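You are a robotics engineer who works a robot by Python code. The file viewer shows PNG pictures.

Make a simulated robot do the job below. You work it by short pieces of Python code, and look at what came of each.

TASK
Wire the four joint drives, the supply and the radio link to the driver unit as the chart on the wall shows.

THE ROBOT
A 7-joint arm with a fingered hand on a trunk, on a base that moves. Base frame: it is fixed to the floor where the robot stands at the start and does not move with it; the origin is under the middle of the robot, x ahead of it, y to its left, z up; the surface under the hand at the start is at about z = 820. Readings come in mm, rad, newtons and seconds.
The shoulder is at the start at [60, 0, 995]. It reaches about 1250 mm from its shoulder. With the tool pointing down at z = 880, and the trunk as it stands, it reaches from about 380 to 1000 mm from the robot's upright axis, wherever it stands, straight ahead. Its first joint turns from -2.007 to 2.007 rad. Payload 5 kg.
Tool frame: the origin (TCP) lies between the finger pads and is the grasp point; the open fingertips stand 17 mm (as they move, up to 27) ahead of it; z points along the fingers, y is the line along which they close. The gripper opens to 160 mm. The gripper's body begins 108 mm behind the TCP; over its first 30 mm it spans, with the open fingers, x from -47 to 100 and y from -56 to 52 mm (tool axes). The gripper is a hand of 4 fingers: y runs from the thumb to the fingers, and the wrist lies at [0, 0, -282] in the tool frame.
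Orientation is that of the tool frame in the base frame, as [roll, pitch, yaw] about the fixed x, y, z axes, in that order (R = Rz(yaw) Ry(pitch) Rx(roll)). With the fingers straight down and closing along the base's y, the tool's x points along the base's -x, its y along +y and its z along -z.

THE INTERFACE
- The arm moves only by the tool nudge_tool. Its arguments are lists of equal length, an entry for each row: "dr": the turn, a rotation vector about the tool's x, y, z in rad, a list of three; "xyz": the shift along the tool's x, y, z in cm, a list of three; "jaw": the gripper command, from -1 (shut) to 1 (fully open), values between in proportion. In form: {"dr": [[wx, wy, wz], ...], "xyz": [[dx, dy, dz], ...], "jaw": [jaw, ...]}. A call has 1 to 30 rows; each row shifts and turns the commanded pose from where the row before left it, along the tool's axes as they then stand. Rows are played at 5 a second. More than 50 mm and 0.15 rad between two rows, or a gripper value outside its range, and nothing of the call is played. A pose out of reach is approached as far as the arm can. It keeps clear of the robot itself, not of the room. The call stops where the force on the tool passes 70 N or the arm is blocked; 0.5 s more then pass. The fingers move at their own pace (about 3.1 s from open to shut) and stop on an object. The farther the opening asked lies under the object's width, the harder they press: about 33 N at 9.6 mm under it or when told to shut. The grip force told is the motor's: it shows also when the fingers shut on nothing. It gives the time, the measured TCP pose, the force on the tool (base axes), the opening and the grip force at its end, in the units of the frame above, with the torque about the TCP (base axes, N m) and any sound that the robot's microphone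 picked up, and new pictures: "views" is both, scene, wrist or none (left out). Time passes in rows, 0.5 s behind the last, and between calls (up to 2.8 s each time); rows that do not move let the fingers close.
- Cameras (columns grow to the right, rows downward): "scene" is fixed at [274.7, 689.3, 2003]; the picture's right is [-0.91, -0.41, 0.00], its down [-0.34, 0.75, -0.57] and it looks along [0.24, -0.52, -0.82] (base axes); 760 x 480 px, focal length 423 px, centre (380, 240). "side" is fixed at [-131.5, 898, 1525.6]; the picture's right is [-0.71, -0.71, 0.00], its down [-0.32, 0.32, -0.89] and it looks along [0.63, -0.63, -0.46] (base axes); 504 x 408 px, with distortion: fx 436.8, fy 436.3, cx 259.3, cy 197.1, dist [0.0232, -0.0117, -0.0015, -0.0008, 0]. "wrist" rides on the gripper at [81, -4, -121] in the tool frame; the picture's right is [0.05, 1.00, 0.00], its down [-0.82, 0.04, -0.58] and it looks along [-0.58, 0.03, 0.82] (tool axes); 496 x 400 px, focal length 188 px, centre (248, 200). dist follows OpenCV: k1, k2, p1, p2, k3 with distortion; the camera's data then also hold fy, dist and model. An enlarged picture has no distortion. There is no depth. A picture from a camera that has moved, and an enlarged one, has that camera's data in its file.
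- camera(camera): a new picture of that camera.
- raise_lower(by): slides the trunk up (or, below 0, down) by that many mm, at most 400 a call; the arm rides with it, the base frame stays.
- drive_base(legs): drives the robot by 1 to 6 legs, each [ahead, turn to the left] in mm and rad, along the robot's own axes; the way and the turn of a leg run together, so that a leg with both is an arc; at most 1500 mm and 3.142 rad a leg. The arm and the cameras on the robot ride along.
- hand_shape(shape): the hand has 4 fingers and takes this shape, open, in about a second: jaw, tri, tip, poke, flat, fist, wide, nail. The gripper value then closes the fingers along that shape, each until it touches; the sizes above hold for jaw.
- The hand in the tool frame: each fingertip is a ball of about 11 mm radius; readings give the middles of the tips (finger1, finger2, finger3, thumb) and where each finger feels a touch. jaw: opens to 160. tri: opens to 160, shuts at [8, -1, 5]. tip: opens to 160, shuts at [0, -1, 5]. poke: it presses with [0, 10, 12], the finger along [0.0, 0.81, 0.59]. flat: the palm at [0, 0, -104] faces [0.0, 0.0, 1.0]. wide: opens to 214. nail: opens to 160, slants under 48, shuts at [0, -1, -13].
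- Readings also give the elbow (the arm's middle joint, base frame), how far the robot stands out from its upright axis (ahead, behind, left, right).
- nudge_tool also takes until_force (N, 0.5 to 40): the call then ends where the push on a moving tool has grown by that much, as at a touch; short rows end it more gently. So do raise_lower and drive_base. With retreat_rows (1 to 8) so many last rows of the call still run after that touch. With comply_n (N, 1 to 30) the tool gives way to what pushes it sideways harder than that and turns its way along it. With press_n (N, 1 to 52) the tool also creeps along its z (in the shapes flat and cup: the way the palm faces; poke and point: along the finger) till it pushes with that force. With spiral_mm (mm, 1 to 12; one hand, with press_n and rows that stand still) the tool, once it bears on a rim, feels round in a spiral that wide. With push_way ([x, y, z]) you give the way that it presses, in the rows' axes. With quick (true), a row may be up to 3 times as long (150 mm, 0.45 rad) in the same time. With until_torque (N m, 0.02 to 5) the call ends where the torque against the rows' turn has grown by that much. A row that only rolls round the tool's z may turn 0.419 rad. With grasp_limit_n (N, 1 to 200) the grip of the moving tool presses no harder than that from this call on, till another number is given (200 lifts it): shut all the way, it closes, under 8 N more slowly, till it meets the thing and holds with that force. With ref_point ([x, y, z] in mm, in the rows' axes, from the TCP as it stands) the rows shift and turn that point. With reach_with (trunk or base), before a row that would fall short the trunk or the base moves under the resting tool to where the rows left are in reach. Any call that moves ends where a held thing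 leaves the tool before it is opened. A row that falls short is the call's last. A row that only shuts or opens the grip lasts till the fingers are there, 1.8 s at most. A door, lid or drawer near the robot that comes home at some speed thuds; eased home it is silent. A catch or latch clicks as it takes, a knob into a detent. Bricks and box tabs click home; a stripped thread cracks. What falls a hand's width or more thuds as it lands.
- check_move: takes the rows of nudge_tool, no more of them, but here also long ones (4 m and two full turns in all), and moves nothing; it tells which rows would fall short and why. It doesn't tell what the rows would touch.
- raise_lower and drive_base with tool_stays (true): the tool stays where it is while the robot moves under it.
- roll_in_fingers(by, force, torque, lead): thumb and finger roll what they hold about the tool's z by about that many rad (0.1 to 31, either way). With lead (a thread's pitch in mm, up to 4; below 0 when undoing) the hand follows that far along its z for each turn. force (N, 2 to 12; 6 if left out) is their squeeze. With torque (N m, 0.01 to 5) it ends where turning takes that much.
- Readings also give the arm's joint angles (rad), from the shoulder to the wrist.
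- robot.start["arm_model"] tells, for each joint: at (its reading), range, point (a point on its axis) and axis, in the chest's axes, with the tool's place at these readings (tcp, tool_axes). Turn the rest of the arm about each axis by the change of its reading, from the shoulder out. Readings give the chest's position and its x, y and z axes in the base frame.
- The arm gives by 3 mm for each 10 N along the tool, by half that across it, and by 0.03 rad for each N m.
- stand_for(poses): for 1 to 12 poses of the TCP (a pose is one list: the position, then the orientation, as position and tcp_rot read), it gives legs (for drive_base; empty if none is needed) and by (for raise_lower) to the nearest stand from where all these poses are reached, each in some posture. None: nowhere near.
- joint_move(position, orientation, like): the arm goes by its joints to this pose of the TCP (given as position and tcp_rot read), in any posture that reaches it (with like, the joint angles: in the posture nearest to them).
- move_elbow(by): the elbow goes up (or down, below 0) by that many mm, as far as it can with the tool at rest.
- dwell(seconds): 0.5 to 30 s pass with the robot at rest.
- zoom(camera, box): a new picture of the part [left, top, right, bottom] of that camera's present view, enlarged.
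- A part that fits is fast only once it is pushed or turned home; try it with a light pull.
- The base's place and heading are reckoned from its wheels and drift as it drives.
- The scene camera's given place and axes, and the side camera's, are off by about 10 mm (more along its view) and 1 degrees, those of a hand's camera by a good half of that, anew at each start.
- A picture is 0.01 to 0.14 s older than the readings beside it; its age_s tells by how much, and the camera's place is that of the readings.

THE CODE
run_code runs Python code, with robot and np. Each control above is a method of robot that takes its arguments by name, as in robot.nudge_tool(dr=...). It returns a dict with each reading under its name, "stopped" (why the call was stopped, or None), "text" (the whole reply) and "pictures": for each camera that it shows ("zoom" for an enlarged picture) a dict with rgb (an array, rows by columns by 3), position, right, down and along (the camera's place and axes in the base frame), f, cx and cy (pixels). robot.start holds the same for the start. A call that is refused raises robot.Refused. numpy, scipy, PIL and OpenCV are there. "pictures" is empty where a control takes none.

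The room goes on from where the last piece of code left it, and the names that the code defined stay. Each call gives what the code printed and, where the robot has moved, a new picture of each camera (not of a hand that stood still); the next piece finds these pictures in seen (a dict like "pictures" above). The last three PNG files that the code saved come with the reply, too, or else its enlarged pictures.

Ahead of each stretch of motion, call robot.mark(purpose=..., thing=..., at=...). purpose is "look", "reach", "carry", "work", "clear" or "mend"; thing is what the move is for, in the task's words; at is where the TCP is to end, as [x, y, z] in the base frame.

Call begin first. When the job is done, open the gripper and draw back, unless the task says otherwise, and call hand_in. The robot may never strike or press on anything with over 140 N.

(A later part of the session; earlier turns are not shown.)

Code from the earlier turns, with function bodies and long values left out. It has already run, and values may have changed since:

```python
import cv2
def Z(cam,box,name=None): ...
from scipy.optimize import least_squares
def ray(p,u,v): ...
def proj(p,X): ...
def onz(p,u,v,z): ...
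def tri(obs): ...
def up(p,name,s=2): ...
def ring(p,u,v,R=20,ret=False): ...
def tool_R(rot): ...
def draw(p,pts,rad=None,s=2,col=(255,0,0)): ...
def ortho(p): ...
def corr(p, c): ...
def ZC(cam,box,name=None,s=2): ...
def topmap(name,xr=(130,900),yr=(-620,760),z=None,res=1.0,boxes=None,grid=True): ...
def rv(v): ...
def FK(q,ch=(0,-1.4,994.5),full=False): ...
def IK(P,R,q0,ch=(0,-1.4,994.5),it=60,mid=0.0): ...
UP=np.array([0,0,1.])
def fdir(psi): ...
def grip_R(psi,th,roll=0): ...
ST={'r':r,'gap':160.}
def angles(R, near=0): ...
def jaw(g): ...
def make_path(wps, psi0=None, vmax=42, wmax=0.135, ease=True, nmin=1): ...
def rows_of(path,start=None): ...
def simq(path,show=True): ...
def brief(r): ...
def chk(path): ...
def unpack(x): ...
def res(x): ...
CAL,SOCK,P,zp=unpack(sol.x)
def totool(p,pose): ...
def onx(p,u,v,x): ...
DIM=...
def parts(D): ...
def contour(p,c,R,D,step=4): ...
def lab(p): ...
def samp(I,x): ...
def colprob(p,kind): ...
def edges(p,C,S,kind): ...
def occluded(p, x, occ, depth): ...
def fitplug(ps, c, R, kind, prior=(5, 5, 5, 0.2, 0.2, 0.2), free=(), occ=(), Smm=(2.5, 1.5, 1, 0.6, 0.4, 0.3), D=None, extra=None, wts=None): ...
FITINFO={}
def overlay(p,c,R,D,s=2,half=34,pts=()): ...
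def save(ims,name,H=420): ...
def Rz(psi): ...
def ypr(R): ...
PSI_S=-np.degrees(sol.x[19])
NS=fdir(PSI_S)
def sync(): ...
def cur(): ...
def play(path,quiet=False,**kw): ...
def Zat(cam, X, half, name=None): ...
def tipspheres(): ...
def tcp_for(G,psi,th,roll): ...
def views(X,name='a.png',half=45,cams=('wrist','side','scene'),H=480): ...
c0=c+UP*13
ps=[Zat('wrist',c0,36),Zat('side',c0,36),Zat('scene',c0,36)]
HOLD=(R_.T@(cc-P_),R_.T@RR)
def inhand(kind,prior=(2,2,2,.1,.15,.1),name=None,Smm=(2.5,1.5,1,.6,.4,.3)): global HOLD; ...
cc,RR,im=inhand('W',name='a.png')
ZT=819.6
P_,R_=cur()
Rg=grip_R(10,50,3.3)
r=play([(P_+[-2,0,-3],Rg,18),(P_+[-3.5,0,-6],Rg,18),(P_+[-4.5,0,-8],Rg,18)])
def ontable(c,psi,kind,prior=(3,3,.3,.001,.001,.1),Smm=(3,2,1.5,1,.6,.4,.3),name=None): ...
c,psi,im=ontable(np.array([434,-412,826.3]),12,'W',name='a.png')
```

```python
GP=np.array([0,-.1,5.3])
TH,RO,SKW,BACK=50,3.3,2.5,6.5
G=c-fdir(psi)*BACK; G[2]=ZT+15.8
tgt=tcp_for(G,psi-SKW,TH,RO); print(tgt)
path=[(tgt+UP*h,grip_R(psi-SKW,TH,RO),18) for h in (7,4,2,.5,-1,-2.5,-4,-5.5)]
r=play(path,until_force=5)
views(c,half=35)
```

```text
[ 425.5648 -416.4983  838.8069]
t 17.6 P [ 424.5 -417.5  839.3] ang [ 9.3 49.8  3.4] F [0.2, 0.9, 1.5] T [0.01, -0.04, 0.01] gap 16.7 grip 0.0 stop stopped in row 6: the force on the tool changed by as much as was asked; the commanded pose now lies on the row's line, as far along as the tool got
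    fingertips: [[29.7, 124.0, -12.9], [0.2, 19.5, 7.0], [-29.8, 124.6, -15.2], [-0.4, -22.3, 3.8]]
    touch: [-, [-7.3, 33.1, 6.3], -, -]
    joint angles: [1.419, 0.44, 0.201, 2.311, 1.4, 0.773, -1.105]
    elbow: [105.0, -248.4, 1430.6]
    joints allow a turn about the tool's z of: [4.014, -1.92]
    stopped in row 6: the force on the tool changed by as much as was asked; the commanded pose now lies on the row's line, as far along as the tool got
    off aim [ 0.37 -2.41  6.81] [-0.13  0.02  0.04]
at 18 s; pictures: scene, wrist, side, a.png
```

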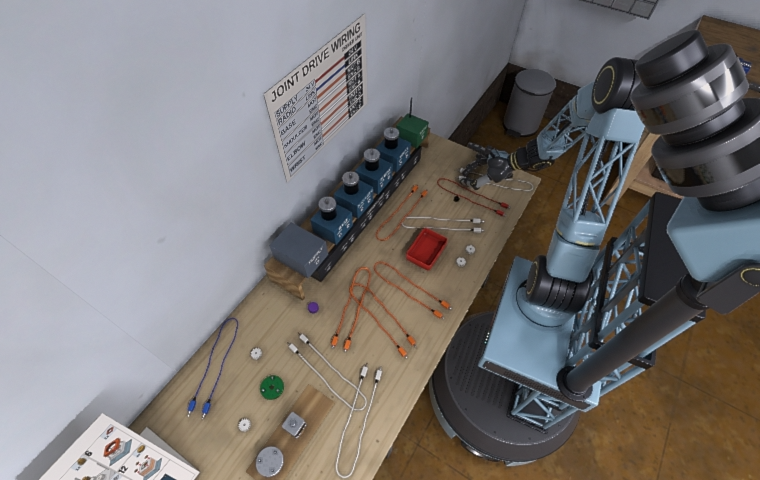

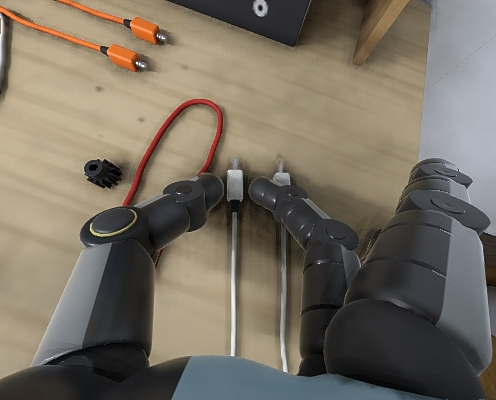

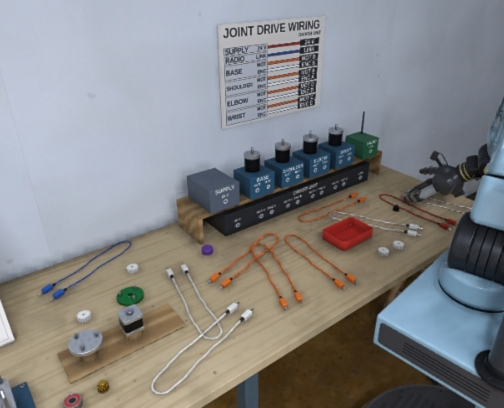

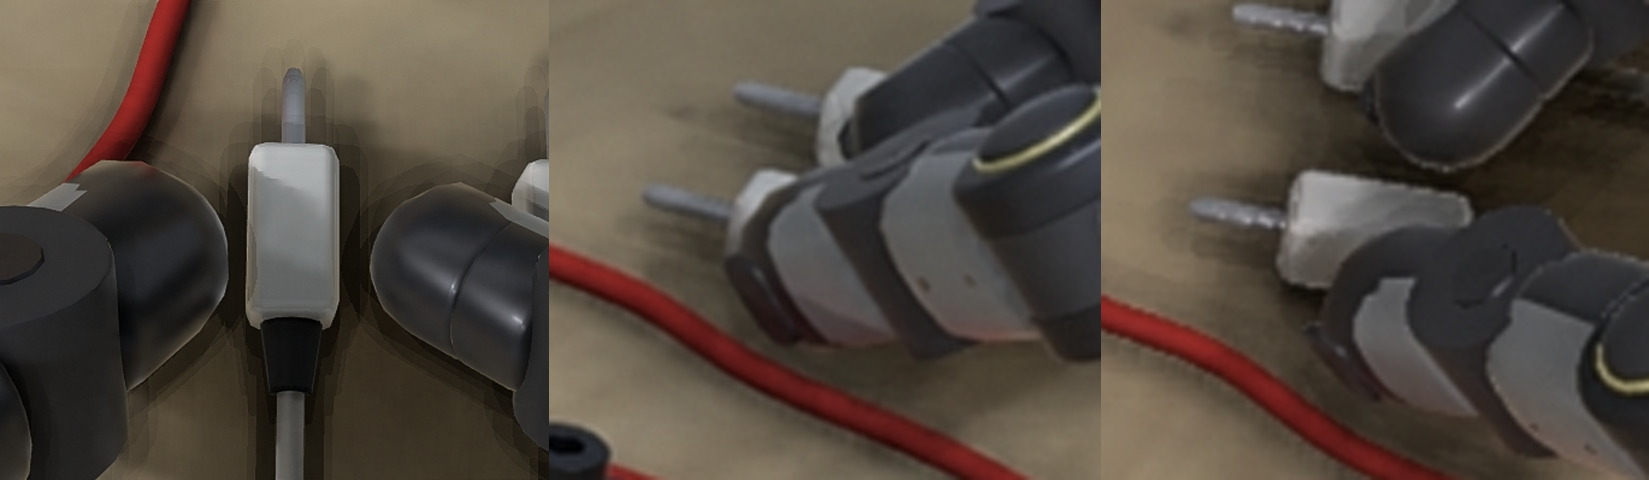

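```python
P_,R_=cur(); left=np.cross(UP,fdir(psi))
r=play([(P_+left*.8-UP*1.2,R_,14),(P_+left*.9-UP*2.5,R_,0),(P_+left*.9-UP*2.5,R_,0),(P_+left*.9-UP*2.5,R_,0)],grasp_limit_n=6)
P_,R_=cur()
HOLD=(R_.T@(c-P_),R_.T@Rz(psi)); cc,RR,im0=inhand('W',prior=(2,2,2,.05,.02,.1))
robot.mark(purpose='carry',thing='white lead, first plug to ENC D',at=(SOCK['dED']-NS*23).round().tolist())
r=play([(P_+UP*h,R_,0) for h in (2,5,10,18)])
cc,RR,im=inhand('W'); save([im0,im],'a.png',500)
```

```text
t 19.0 P [ 424.8 -418.3  838.7] ang [ 9.1 49.6  4.1] F [-0.8, -0.3, 4.3] T [-0.46, 0.03, -0.04] gap 12.7 grip 6.2 stop None
    mean force: [-0.24, -1.16, 3.17]
    fingertips: [[29.9, 103.7, 0.4], [0.1, 14.5, 5.5], [-29.9, 114.7, -7.0], [-0.4, -17.1, 4.8]]
    touch: [-, [-2.8, 5.8, 6.8], [-36.7, 115.1, -1.3], [-3.0, -7.9, 6.4]]
    joint angles: [1.419, 0.438, 0.202, 2.316, 1.414, 0.766, -1.124]
    elbow: [103.1, -245.8, 1428.0]
    joints allow a turn about the tool's z of: [4.014, -1.92]
    off aim [-0.7   0.28  1.73] [-0.67  0.07 -0.16]
plug [ 436.  -416.4  826.5] ypr [11.1  0.5 -1.1] | tool c [-2.71 -0.49 16.69] tip [14.59 -1.43 37.4 ] th_eff 50.1 skew 2.0
t 20.3 P [ 425.8 -417.4  855.4] ang [ 9.1 50.   3.2] F [-0.2, 0.0, -0.5] T [0.01, -0.03, 0.04] gap 10.3 grip 3.1 stop None
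    fingertips: [[29.8, 99.5, 1.4], [-0.1, 15.4, 6.1], [-30.0, 99.0, 3.0], [-0.4, -17.1, 4.8]]
    touch: [-, [-2.7, 7.0, 8.0], -, [-2.9, -5.7, 6.5]]
    joint angles: [1.415, 0.408, 0.197, 2.309, 1.375, 0.789, -1.056]
    elbow: [107.3, -231.1, 1437.1]
    joints allow a turn about the tool's z of: [4.014, -1.92]
    off aim [ 0.29  0.8  -3.2 ] [ 1.02 -0.16  0.03]
plug [ 436.6 -415.1  841. ] ypr [12.5 -0.1  3.6] | tool c [-2.78 -0.72 17.19] tip [14.59 -2.34 37.8 ] th_eff 49.9 skew 3.4
at 20 s; pictures: scene, wrist, side, a.png
```

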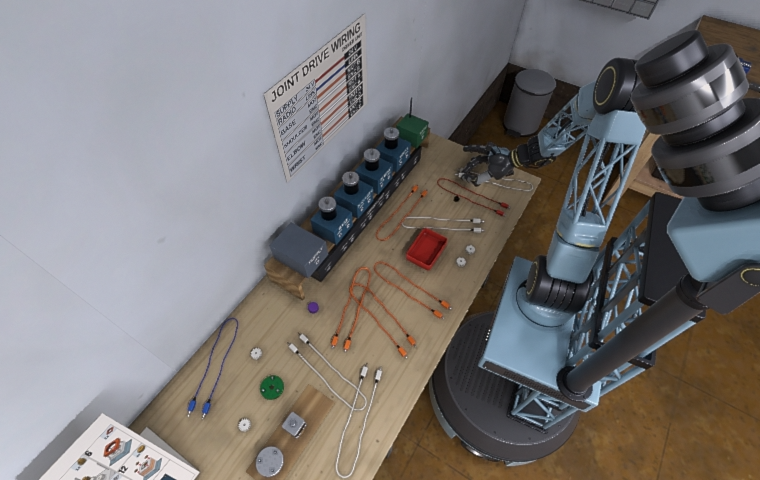

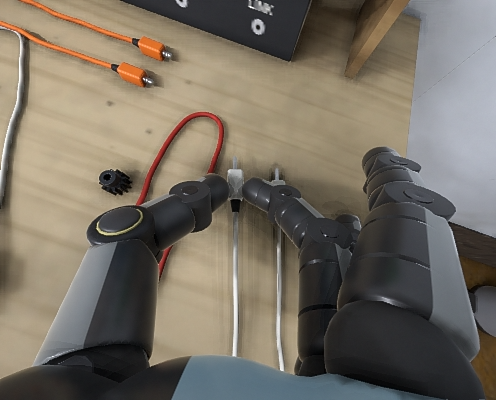

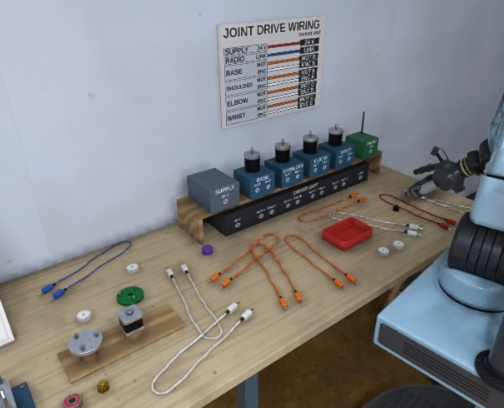

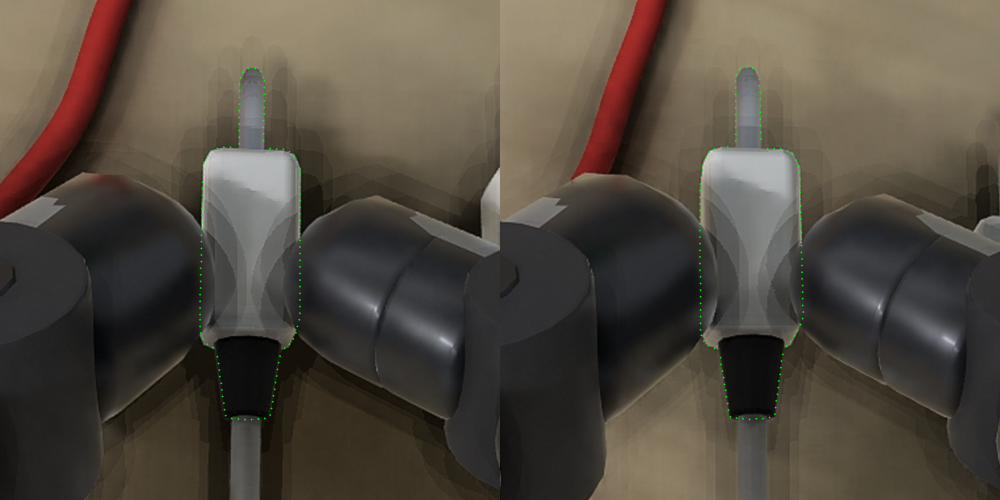

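```python
SY={'SUP':315,'BM':201,'BE':159,'SM':81,'SE':39,'EM':-39,'EE':-81,'WM':-159,'WE':-201,'RAD':-315,'d24':275,'dMA':186,'dEA':144,'dMB':76,'dEB':34,'dMC':-34,'dEC':-76,'dMD':-144,'dED':-186,'dLK':-275}
LOC={k:np.array([0,y,0 if k[0]=='d' else 93.9]) for k,y in SY.items()}
PO=(SOCK['d24']+SOCK['dLK'])/2-UP*.4; PR=Rz(PSI_S)
def sock(k): return PO+PR@LOC[k]
def plugR(roll,pitch=0,yaw=0): return rv(-fdir(PSI_S+yaw)*np.radians(roll))@Rz(PSI_S+yaw)@rv(np.array([0,np.radians(pitch),0]))
def hand_for(tip,axis,roll,kind):
    # hand pose that puts the pin's tip at tip, the pin along axis, with the given roll of the hand
    ax=HOLD[1][:,0]; t=HOLD[0]+ax*(13+DIM[kind]['lp'])
    s=least_squares(lambda a: grip_R(a[0],a[1],roll)@ax-axis,[PSI_S,50]).x
    return tip-grip_R(s[0],s[1],roll)@t,s[0],s[1],roll
Pt,ps_,th_,ro_=hand_for(sock('dED')-NS*12+UP*3,NS,8,'W'); print(Pt,ps_,th_)
P_,R_=cur()
path=make_path([(P_+[35,15,65],5,50,5,0),(Pt+[-45,-12,70],ps_+3,th_,ro_,0),(Pt,ps_,th_,ro_,0)],vmax=30)
simq(path,False); chk(path)
r=play(path)
cc,RR,im=inhand('W',name='a.png')
views(sock('dED')-NS*15,'b.png',half=45)
```

```text
[ 583.0655 -304.3372  860.5157] -11.302080410441484 50.34242885759704
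12 rows; every row is in reach
fingertips at the last pose, as now bent (base frame): [[584.0, -403.0, 897.0], [584.0, -320.0, 860.0], [546.0, -401.0, 851.0], [589.0, -289.0, 857.0]]
t 21.2 P [ 429.8 -416.9  871. ] ang [ 9.4 50.1  3.2] F [0.5, 0.2, 0.2] T [-0.07, 0.03, -0.08] gap 0.0 grip 1.9 stop stopped in row 3: the held thing left the tool; the commanded pose is now the measured one
    fingertips: [[29.9, 122.9, -14.0], [-0.1, 11.7, 8.1], [-29.5, 124.4, -14.6], [-0.2, -12.4, 4.0]]
    joint angles: [1.403, 0.38, 0.192, 2.302, 1.353, 0.801, -1.012]
    elbow: [104.3, -221.5, 1441.6]
    joints allow a turn about the tool's z of: [4.014, -1.92]
    stopped in row 3: the held thing left the tool; the commanded pose is now the measured one
    off aim [-153.99 -111.13    9.51] [ 4.79  0.09 20.51]
plug [ 440.8 -410.6  857.5] ypr [18.8 -0.1  3.1] | tool c [-1.55 -3.67 17.39] tip [15.73 -8.13 37.65] th_eff 49.5 skew 9.5
at 21 s; pictures: scene, wrist, side, a.png, b.png
```

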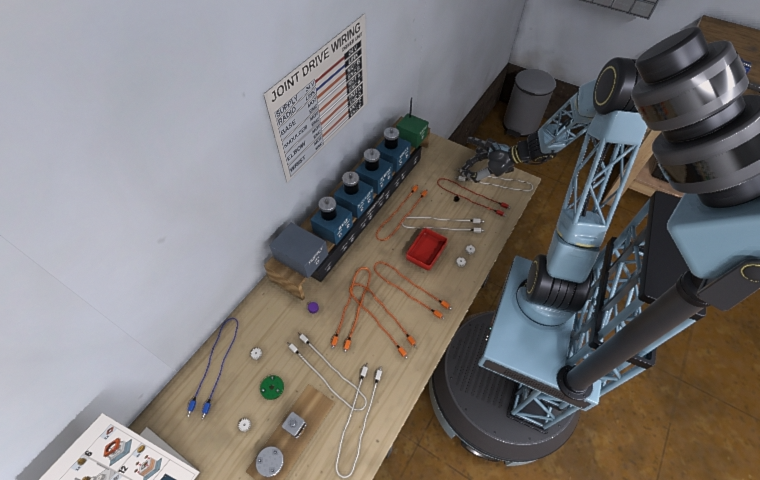

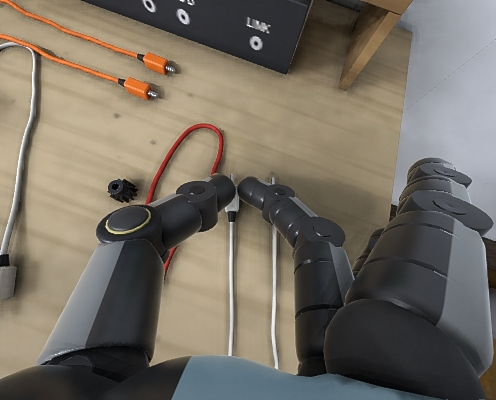

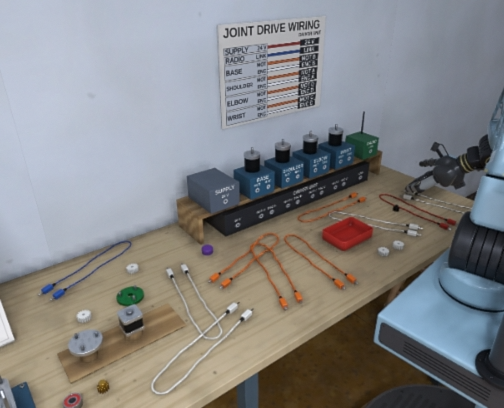

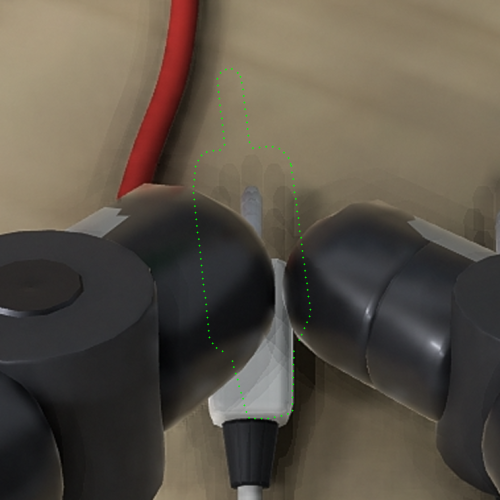

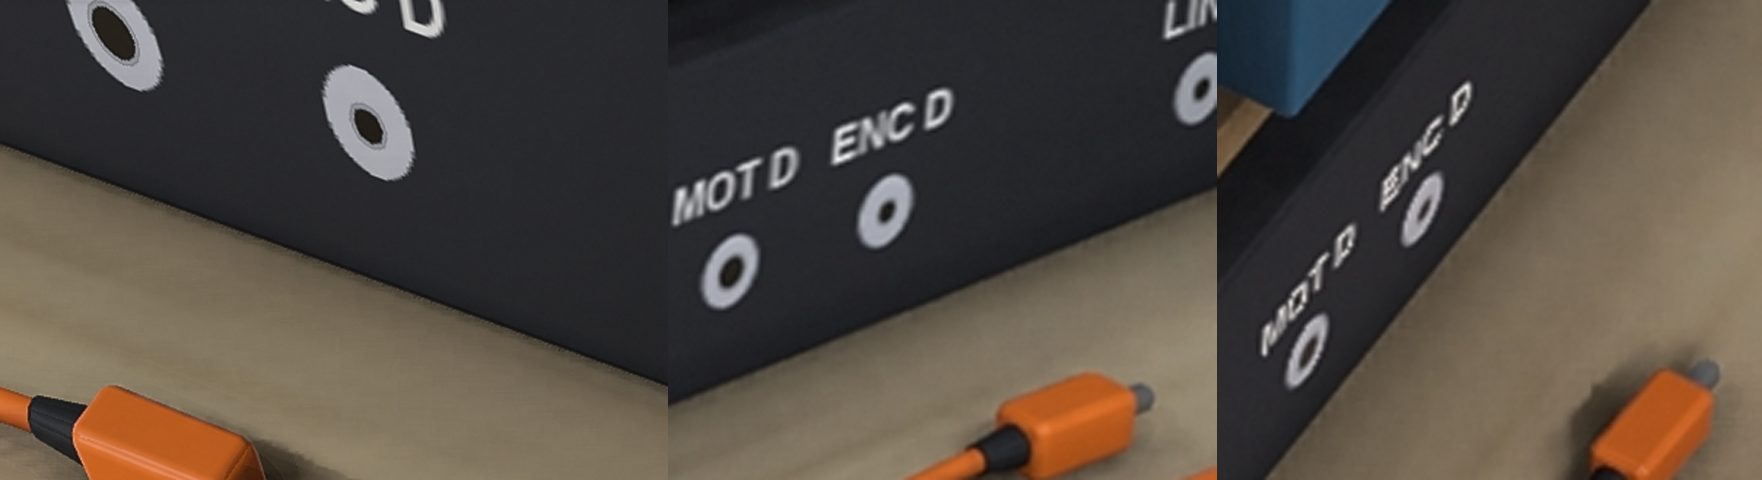

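```python
robot.mark(purpose='mend',thing='white lead, first plug (slipped out)',at=[425,-414,835])
r=robot.hand_shape(shape='nail'); ST['r']=r; brief(r); sync(); ST['gap']=160
P_,R_=cur()
r=play([(P_,R_,23),(P_,R_,23)])
a=Zat('side',P_+R_@[0,20,-40],100); b=Zat('scene',P_+R_@[0,20,-40],100); w1=ZC('wrist',[60,130,380,388],'a.png')
save([a['rgb'],b['rgb']],'b.png',600)
```

```text
t 22.1 P [ 430.1 -416.9  869.8] ang [ 9.4 49.9  3. ] F [0.3, 0.9, -0.3] T [0.01, 0.07, 0.02] gap 159.6 grip 0.1 stop None
    fingertips: [[30.4, 121.6, -10.7], [0.3, 86.9, 7.6], [-29.8, 125.3, -14.7], [-0.1, -86.0, 6.2]]
    joint angles: [1.403, 0.38, 0.192, 2.304, 1.353, 0.799, -1.012]
    elbow: [107.0, -220.6, 1443.3]
t 25.4 P [ 430.1 -416.9  869.7] ang [ 9.4 49.9  3. ] F [0.1, -0.9, 0.8] T [0.01, 0.0, 0.0] gap 23.9 grip 0.1 stop None
    mean force: [0.17, 0.07, 0.11]
    fingertips: [[30.1, 123.2, -13.3], [-0.3, 20.1, -12.6], [-29.7, 119.5, -11.1], [0.5, -25.9, -14.3]]
    joint angles: [1.403, 0.38, 0.192, 2.304, 1.353, 0.799, -1.012]
    elbow: [107.0, -220.6, 1443.3]
    joints allow a turn about the tool's z of: [4.014, -1.92]
    off aim [ 0.1 -0.  -0. ] [ 0. -0. -0.]
at 25 s; pictures: scene, wrist, side, a.png, b.png
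```

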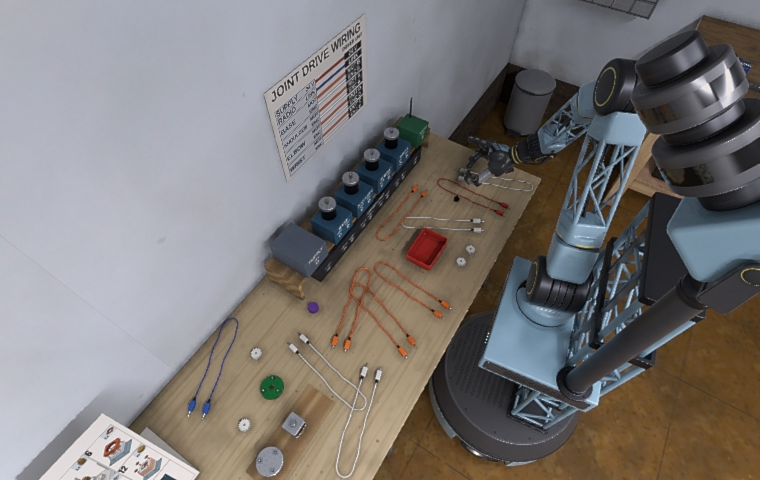

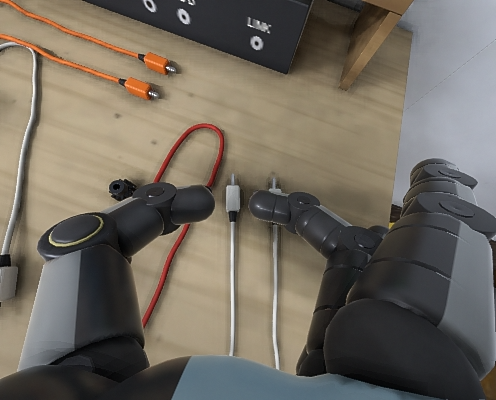

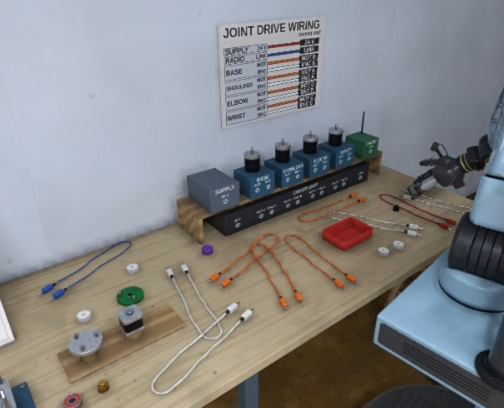

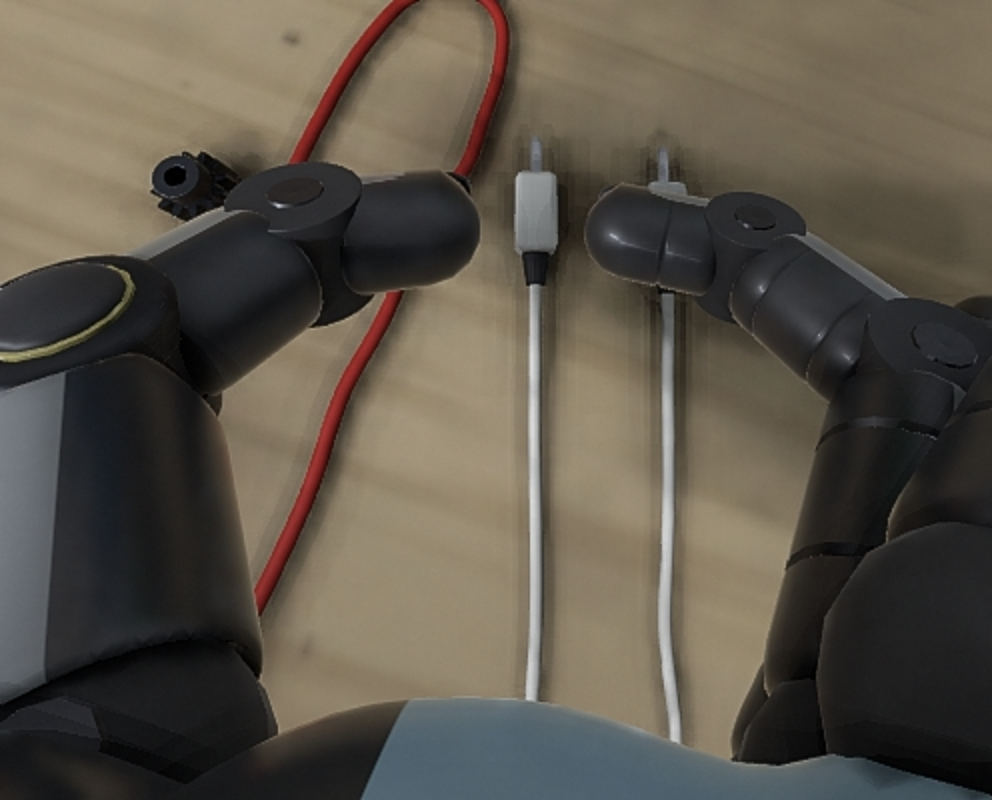

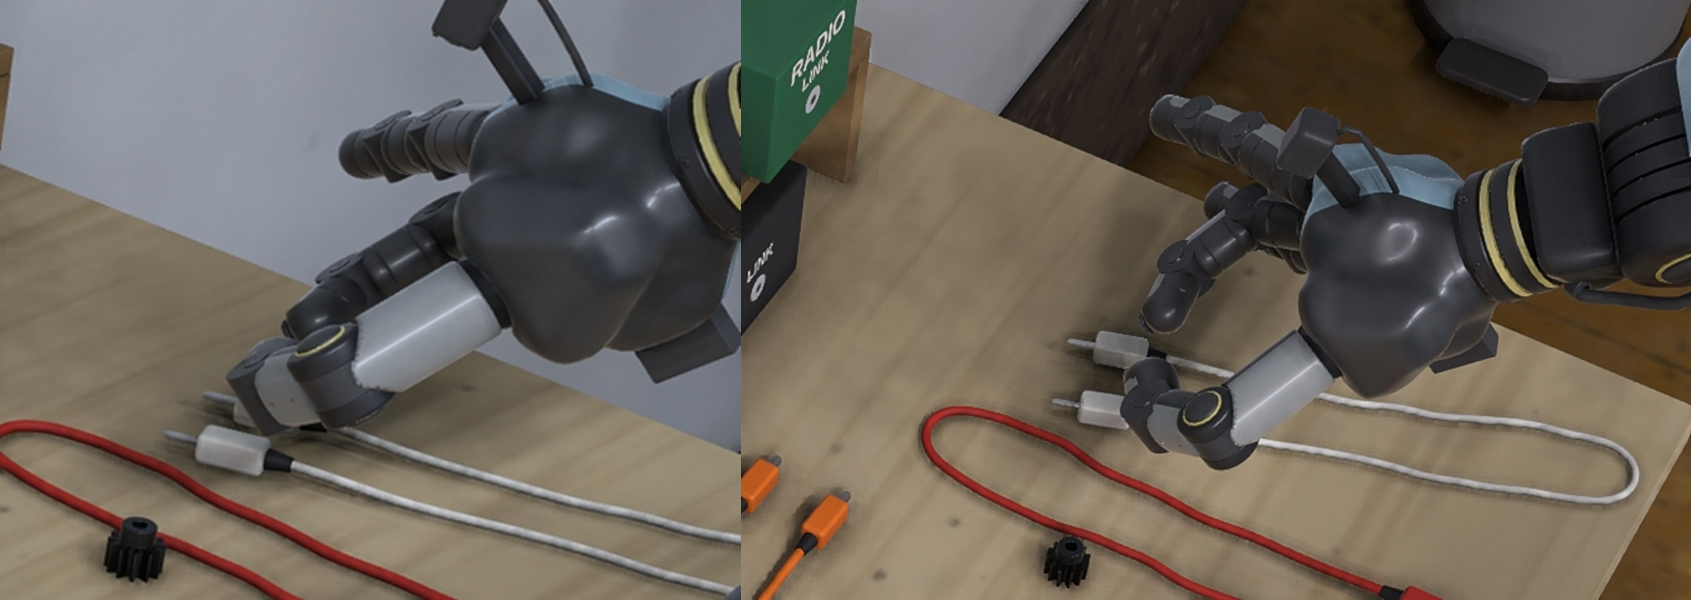

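```python
r=robot.hand_shape(shape='tip'); ST['r']=r; sync(); ST['gap']=160
P_,R_=cur()
TH,RO,SKW,BACK=56,5,2.5,6.5
c=np.array([436,-415,826.3]); psi=12
G=c-fdir(psi)*BACK; G[2]=ZT+15.8+14
tgt=tcp_for(G,psi-SKW,TH,RO)
path=[(P_,R_,17)]+[(P_+(tgt-P_)*s,grip_R(psi-SKW,50+(TH-50)*s,3+(RO-3)*s),17) for s in (.1,.25,.4,.55,.7,.85,.95,1)]
r=play(path)
c,psi,im=ontable(c,12,'W',name='a.png')
```

```text
t 31.2 P [ 426.  -418.5  853.4] ang [ 9.3 56.   5.2] F [-0.6, -0.5, -0.2] T [-0.01, -0.02, 0.0] gap 17.0 grip 0.0 stop None
    fingertips: [[30.2, 119.3, -10.3], [-0.3, 18.0, 6.2], [-30.8, 124.9, -15.1], [-0.1, -20.6, 3.7]]
    joint angles: [1.459, 0.457, 0.202, 2.327, 1.473, 0.873, -1.229]
    elbow: [95.0, -255.5, 1425.7]
    joints allow a turn about the tool's z of: [4.189, -1.745]
    off aim [-0.19 -1.07  0.22] [-0.26 -0.15 -0.32]
on table [ 436.31 -414.01  826.16] [12.1  0.   0. ]
at 31 s; pictures: scene, wrist, side, a.png
```

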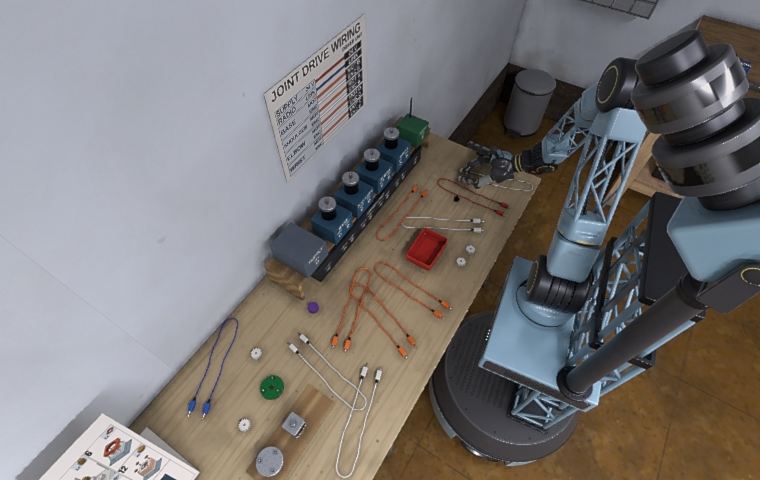

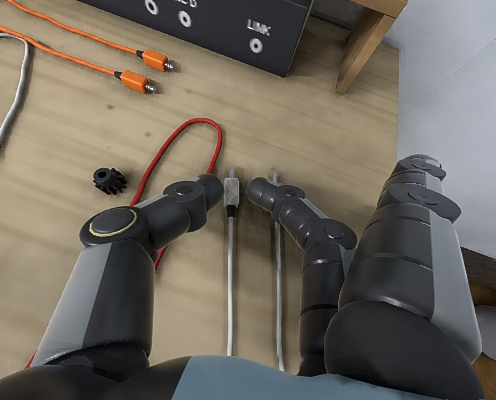

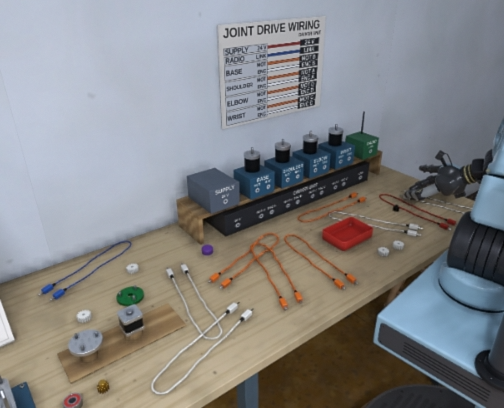

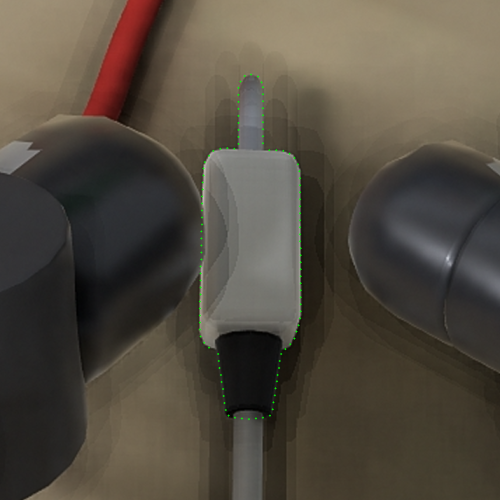

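```python
left=np.cross(UP,fdir(psi)); Rg=grip_R(psi-SKW,TH,RO)
G=c-fdir(psi)*BACK; G[2]=c[2]-6.5
t0=tcp_for(G,psi-SKW,TH,RO)
path=[(t0+UP*h+left*l,Rg,17) for h,l in ((24,1),(19.5,1.3),(17,2),(15.5,3.5),(13.5,4.5),(12,4.5),(11,4.5),(11,4.5),(11,4.5))]
r=play(path)
views(c,half=35)
def wedge():
    T=np.array(ST['r']['fingertips']); u=HOLD[1][:,2]; f=HOLD[1][:,0]
    print('tip centres over plug top: finger %.1f thumb %.1f | from front: %.1f %.1f'%((T[1]-HOLD[0])@u-6.5,(T[3]-HOLD[0])@u-6.5,13-(T[1]-HOLD[0])@f,13-(T[3]-HOLD[0])@f))
P_,R_=cur(); c1=c+left*3
HOLD=(R_.T@(c1-P_),R_.T@Rz(psi)); cc,RR,im0=inhand('W',prior=(2,2,2,.02,.01,.1),name='b.png'); wedge()
```

```text
t 33.2 P [ 423.8 -411.4  838.8] ang [ 9.8 56.4  4.3] F [1.2, 1.2, 13.7] T [0.33, -0.14, -0.01] gap 17.1 grip 0.0 stop None
    mean force: [0.88, 1.45, 13.86]
    fingertips: [[30.6, 125.7, -14.6], [0.7, 18.9, 6.0], [-30.8, 124.9, -15.1], [-0.2, -20.1, 3.3]]
    touch: [-, -, -, [-7.0, -21.8, 17.0]]
    joint angles: [1.459, 0.492, 0.201, 2.334, 1.484, 0.876, -1.26]
    elbow: [100.2, -269.1, 1413.5]
    joints allow a turn about the tool's z of: [4.189, -1.745]
    off aim [-0.43 -0.05  3.8 ] [ 0.7  -0.39 -0.  ]
plug [ 436.2 -411.7  826.5] ypr [12.1  0.5  0.5] | tool c [-2.76  1.29 15.94] tip [12.01  0.09 38.51] th_eff 56.8 skew 2.5
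tip centres over plug top: finger 3.3 thumb 0.7 | from front: 20.2 21.2
at 33 s; pictures: scene, wrist, side, a.png, b.png
```

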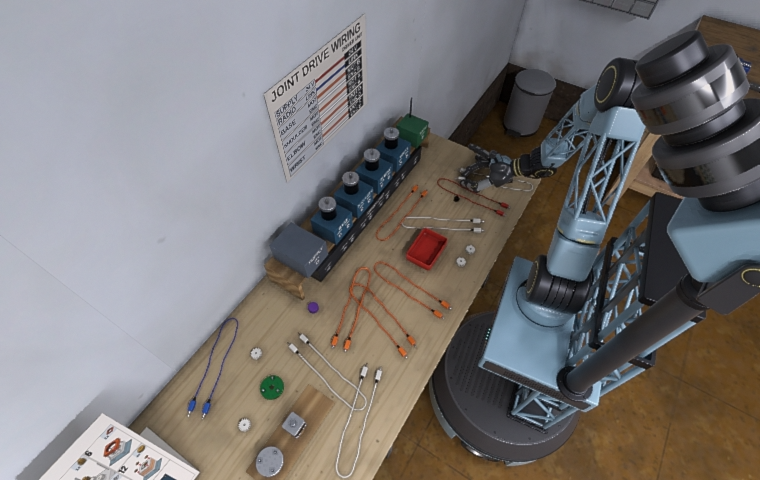

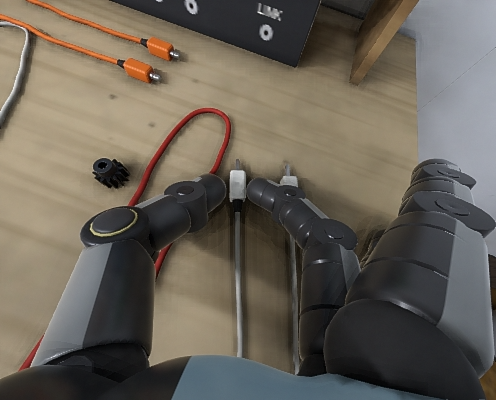

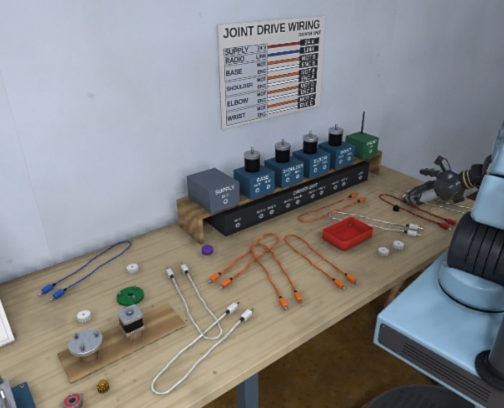

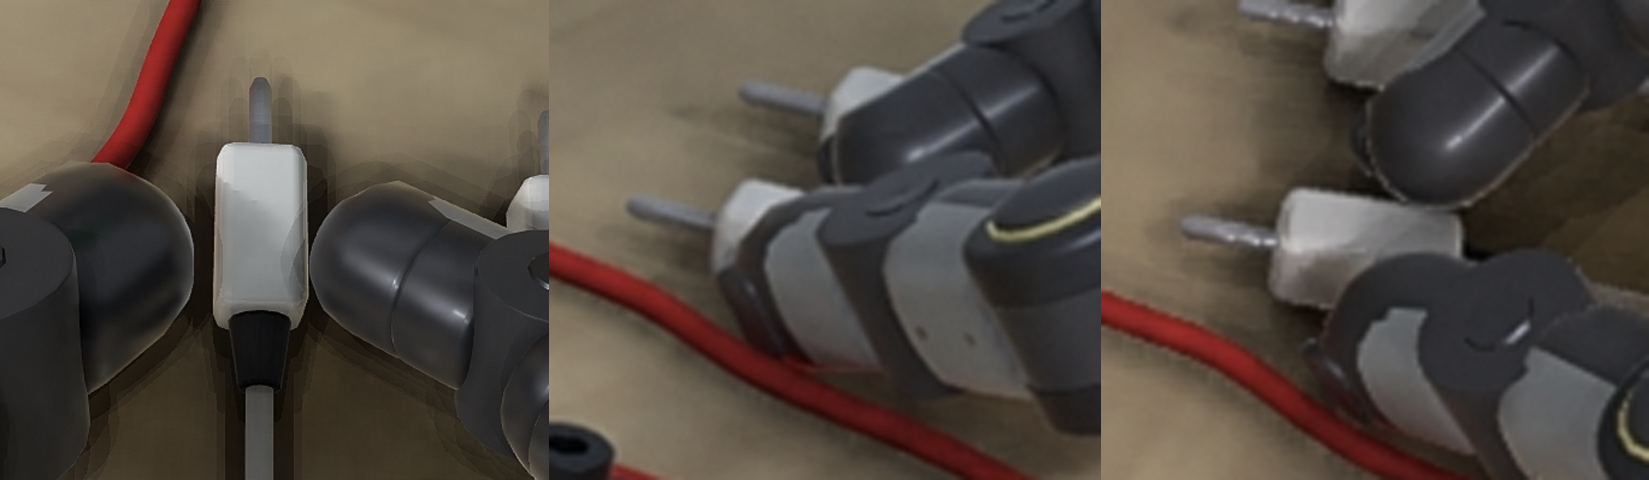

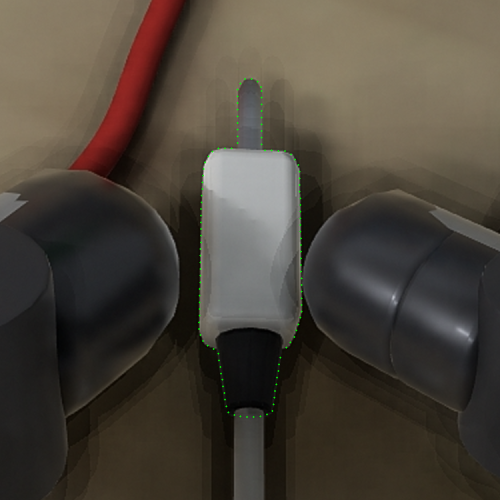

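```python
_contour=contour
def contour(p,c,R,D,step=4):
    C=_contour(p,c,R,D,step); e=proj(p,c-R[:,0]*30)-proj(p,c); e/=np.linalg.norm(e)
    return C[~((C[:,0]==2)&(C[:,6:8]@e>.45))]
def playc(path,**kw):
    # rows from the last commanded pose (not the measured one)
    rows=rows_of(path,ST['cmd']); r=robot.nudge_tool(**rows,**kw); ST['r']=r; ST['gap']=path[-1][2]; ST['cmd']=path[-1][:2]; sync(); brief(r); return r
ST['cmd']=path[-1][:2]
Pc,Rc=ST['cmd']; nail=np.array([-7.4,-22,18])
Rn=grip_R(psi-SKW,54.5,3.0); Pn=Pc+Rc@nail-Rn@nail-left*.8
r=playc([(Pn,Rn,17),(Pn,Rn,0),(Pn,Rn,0),(Pn,Rn,0)],grasp_limit_n=10)
cc,RR,im0=inhand('W',prior=(2,2,2,.05,.01,.1)); wedge()
robot.mark(purpose='carry',thing='white lead, first plug to ENC D',at=(sock('dED')-NS*23).round().tolist())
r=playc([(Pn+UP*h,Rn,0) for h in (2,4,7,11,16,20)])
cc,RR,im=inhand('W'); wedge(); save([im0,im],'a.png',500)
```

```text
t 35.1 P [ 423.7 -412.1  838.8] ang [ 9.8 54.4  3.6] F [-0.5, 2.7, 14.7] T [-0.34, -0.07, -0.03] gap 8.5 grip 10.1 stop None
    mean force: [-1.1, 3.33, 14.91]
    fingertips: [[29.7, 104.7, -0.1], [0.0, 12.3, 6.8], [-30.1, 121.3, -11.9], [-0.1, -18.0, 3.7]]
    touch: [-, [-2.6, 4.7, 6.9], [-37.2, 121.2, -7.1], [-5.5, -14.9, 12.8]]
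    joint angles: [1.442, 0.476, 0.195, 2.323, 1.45, 0.85, -1.204]
    elbow: [99.9, -263.6, 1417.7]
    joints allow a turn about the tool's z of: [4.189, -1.745]
plug [ 440.4 -413.4  825. ] ypr [17.3  2.6  1. ] | tool c [-1.63  2.34 19.35] tip [13.14 -1.24 41.66] th_eff 56.5 skew 7.6
tip centres over plug top: finger 2.4 thumb 1.7 | from front: 23.8 22.4
t 36.8 P [ 424.5 -411.7  855.1] ang [ 9.9 54.2  2.8] F [-0.3, -0.2, -0.4] T [-0.01, -0.02, 0.0] gap 7.1 grip 4.0 stop None
    fingertips: [[30.9, 99.7, 2.3], [0.3, 14.2, 7.1], [-30.0, 100.2, 1.3], [-0.1, -18.0, 3.7]]
    touch: [-, [-2.2, 5.8, 7.9], -, [-1.1, -6.8, 5.8]]
    joint angles: [1.436, 0.442, 0.19, 2.316, 1.414, 0.862, -1.133]
    elbow: [101.7, -246.3, 1428.0]
    joints allow a turn about the tool's z of: [4.014, -1.92]
plug [ 441.2 -413.   843.2] ypr [18.9  0.   4. ] | tool c [-1.    2.66 19.32] tip [14.73 -1.61 40.85] th_eff 53.9 skew 9.1
tip centres over plug top: finger 2.9 thumb 0.7 | from front: 23.8 21.7
at 37 s; pictures: scene, wrist, side, a.png
```

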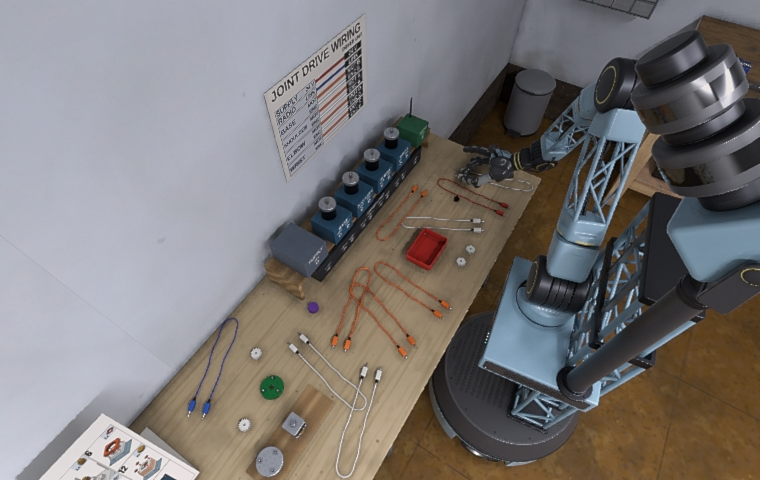

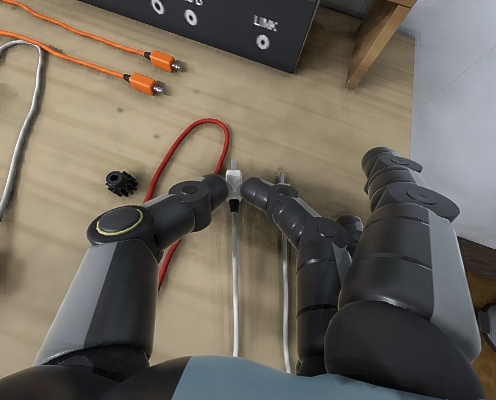

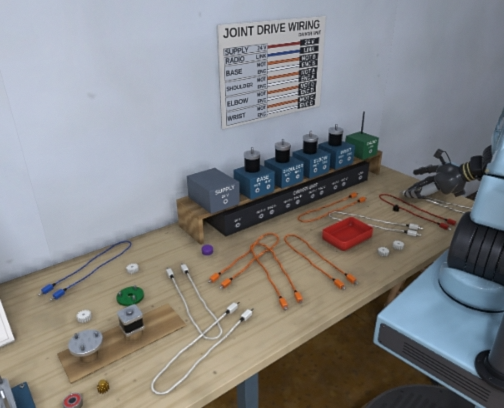

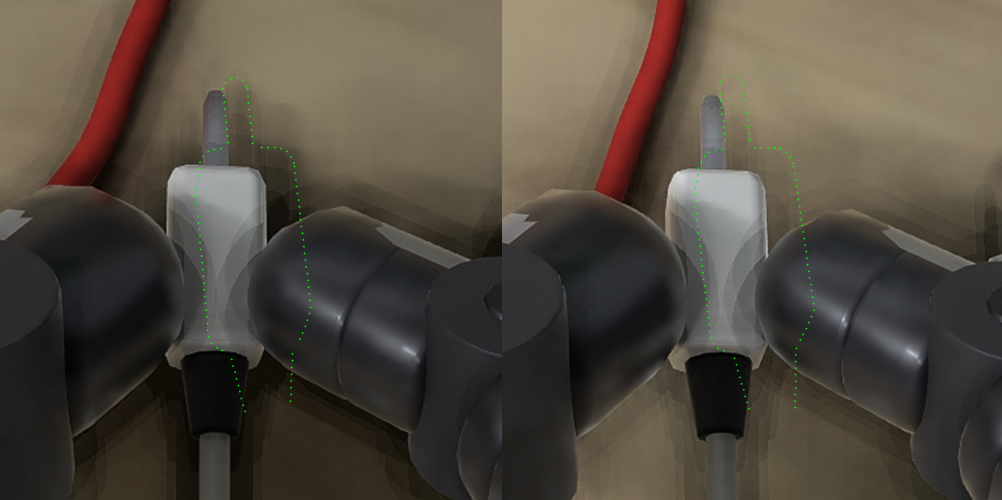

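```python
def coarse(p,c,R,kind,rng=7,yaws=(-8,-4,0,4,8),occ=()):
    D=DIM[kind]; dep=(c-p['position'])@p['along']; sc=p['f']/dep; best=(-1,)
    L=cv2.GaussianBlur(lab(p),(0,0),max(.6,sc*.25))*np.array([1,2,2],np.float32); cp=cv2.GaussianBlur(colprob(p,kind),(0,0),max(.6,sc*.25))
    g=np.arange(-rng,rng+.01,.5)*sc; du=np.stack(np.meshgrid(g,g),-1).reshape(-1,2)
    for y in yaws:
        Ry=R@Rz(y); C=contour(p,c,Ry,D,step=sc*1.2); X=C[None,:,4:6]+du[:,None]; n=C[None,:,6:8]*sc*.6
        G=np.minimum(np.linalg.norm(samp(L,X-n)-samp(L,X+n),axis=2),30)/30
        G=np.where(C[None,:,0]==0,.25*G+np.clip(samp(cp,X-n)-samp(cp,X+n),-1,1),G*.7)
        G=G*~occluded(p,X.reshape(-1,2),occ,dep).reshape(G.shape)
        s=G.sum(1); i=s.argmax()
        if s[i]>best[0]: best=(s[i],du[i],Ry)
    d=best[1]/sc; dc=p['right']*d[0]+p['down']*d[1]; v=ray(p,*proj(p,c)); nrm=R[:,2]
    return c+dc-v*(dc@nrm)/(v@nrm),best[2]
def inhand(kind,prior=(2,2,2,.1,.15,.1),name=None,Smm=(1.2,.8,.6,.4,.3),rng=6):
    global HOLD
    P_,R_=cur(); c0=P_+R_@HOLD[0]; p=Zat('wrist',c0,36); occ=tipspheres()
    c0,R0_=coarse(p,c0,R_@HOLD[1],kind,rng=rng,occ=occ)
    cc,RR,_=fitplug([p],c0,R0_,kind,prior=prior,occ=occ,Smm=Smm)
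    HOLD=(R_.T@(cc-P_),R_.T@RR); ax=HOLD[1][:,0]; tip=HOLD[0]+ax*(13+DIM[kind]['lp'])
    print('plug',cc.round(1),'ypr',ypr(RR).round(1),'| tool c',HOLD[0].round(2),'tip',tip.round(2),'th_eff %.1f skew %.1f'%(np.degrees(np.arctan2(ax[2],ax[0])),np.degrees(np.arcsin(-ax[1]))))
    im=overlay(p,cc,RR,DIM[kind])
    if name: save([im],name,500)
    return cc,RR,im
def ontable(c,psi,kind,prior=(3,3,.3,.001,.001,.1),Smm=(1.2,.8,.6,.4,.3),name=None,rng=7,yaws=(-8,-4,0,4,8)):
    p=Zat('wrist',c,40); occ=tipspheres()
    c0,R0_=coarse(p,c,Rz(psi),kind,rng=rng,yaws=yaws,occ=occ)
    cc,RR,_=fitplug([p],c0,R0_,kind,prior=prior,occ=occ,Smm=Smm)
    print('on table',cc.round(2),ypr(RR).round(1)); im=overlay(p,cc,RR,DIM[kind])
    if name: save([im],name,500)
    return cc,ypr(RR)[0],im
P_,R_=cur(); HOLD=(np.array([-2.7,-1.5,16]),R_.T@Rz(psi))
cc,RR,im=inhand('W',name='a.png'); wedge()
views(cc,'b.png',half=30,cams=('side','scene'))
```

```text
plug [ 437.1 -409.   843. ] ypr [14.1  0.6  4.5] | tool c [-2.99 -2.03 16.59] tip [12.57 -4.08 38.56] th_eff 54.7 skew 4.4
tip centres over plug top: finger 3.6 thumb 1.1 | from front: 20.1 20.6
at 37 s; pictures: a.png, b.png
```

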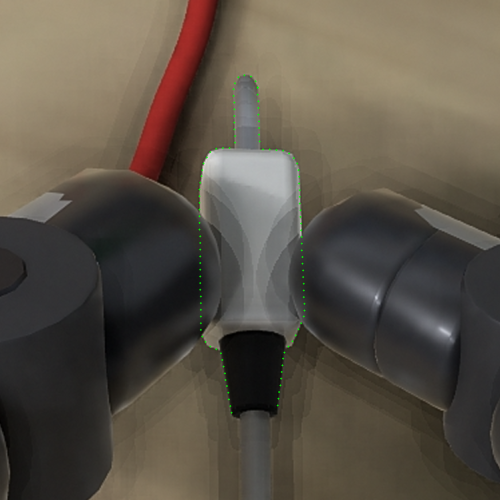

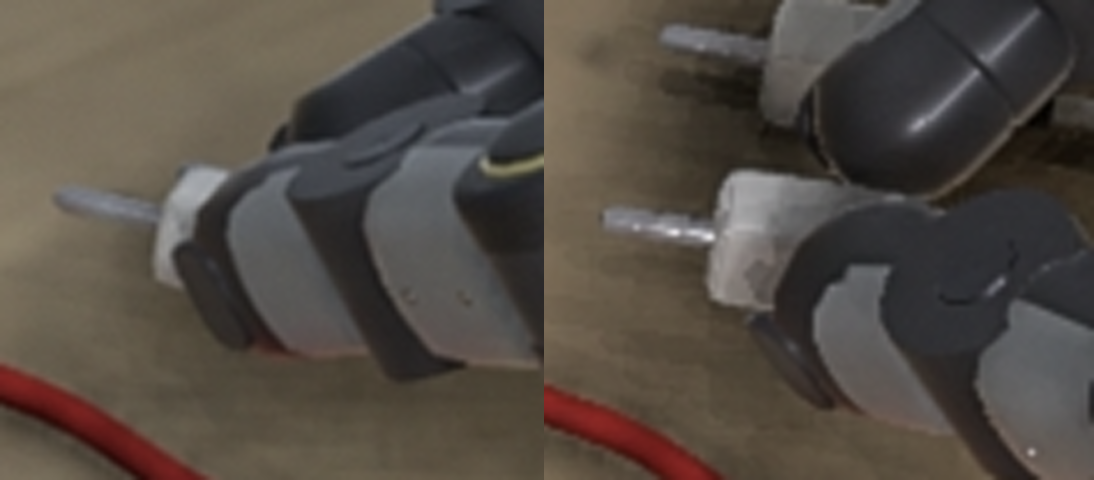

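```python
Pc,Rc=ST['cmd']
r=playc([(Pc+np.array([1.,.4,.6])*h,Rc,0) for h in (1,3,6,9,12)],grasp_limit_n=8)
cc,RR,im=inhand('W',name='a.png',rng=3); wedge()
```

```text
t 38.1 P [ 437.3 -407.9  860.5] ang [10.  54.1  2.8] F [0.1, -0.2, -0.1] T [0.0, -0.02, 0.01] gap 6.8 grip 3.8 stop None
    fingertips: [[29.9, 107.2, -2.3], [0.3, 14.2, 7.1], [-29.8, 107.2, -1.8], [0.2, -18.5, 5.7]]
    touch: [-, [-1.7, 6.2, 8.1], -, [-1.6, -7.1, 6.8]]
    joint angles: [1.419, 0.428, 0.202, 2.316, 1.428, 0.852, -1.117]
    elbow: [107.3, -242.8, 1430.6]
    joints allow a turn about the tool's z of: [4.014, -1.92]
plug [ 449.3 -405.9  847.7] ypr [13.6  0.7  4.4] | tool c [-2.84 -1.71 16.45] tip [12.66 -3.56 38.48] th_eff 54.9 skew 3.9
tip centres over plug top: finger 3.4 thumb -0.1 | from front: 19.9 18.9
at 38 s; pictures: scene, wrist, side, a.png
```

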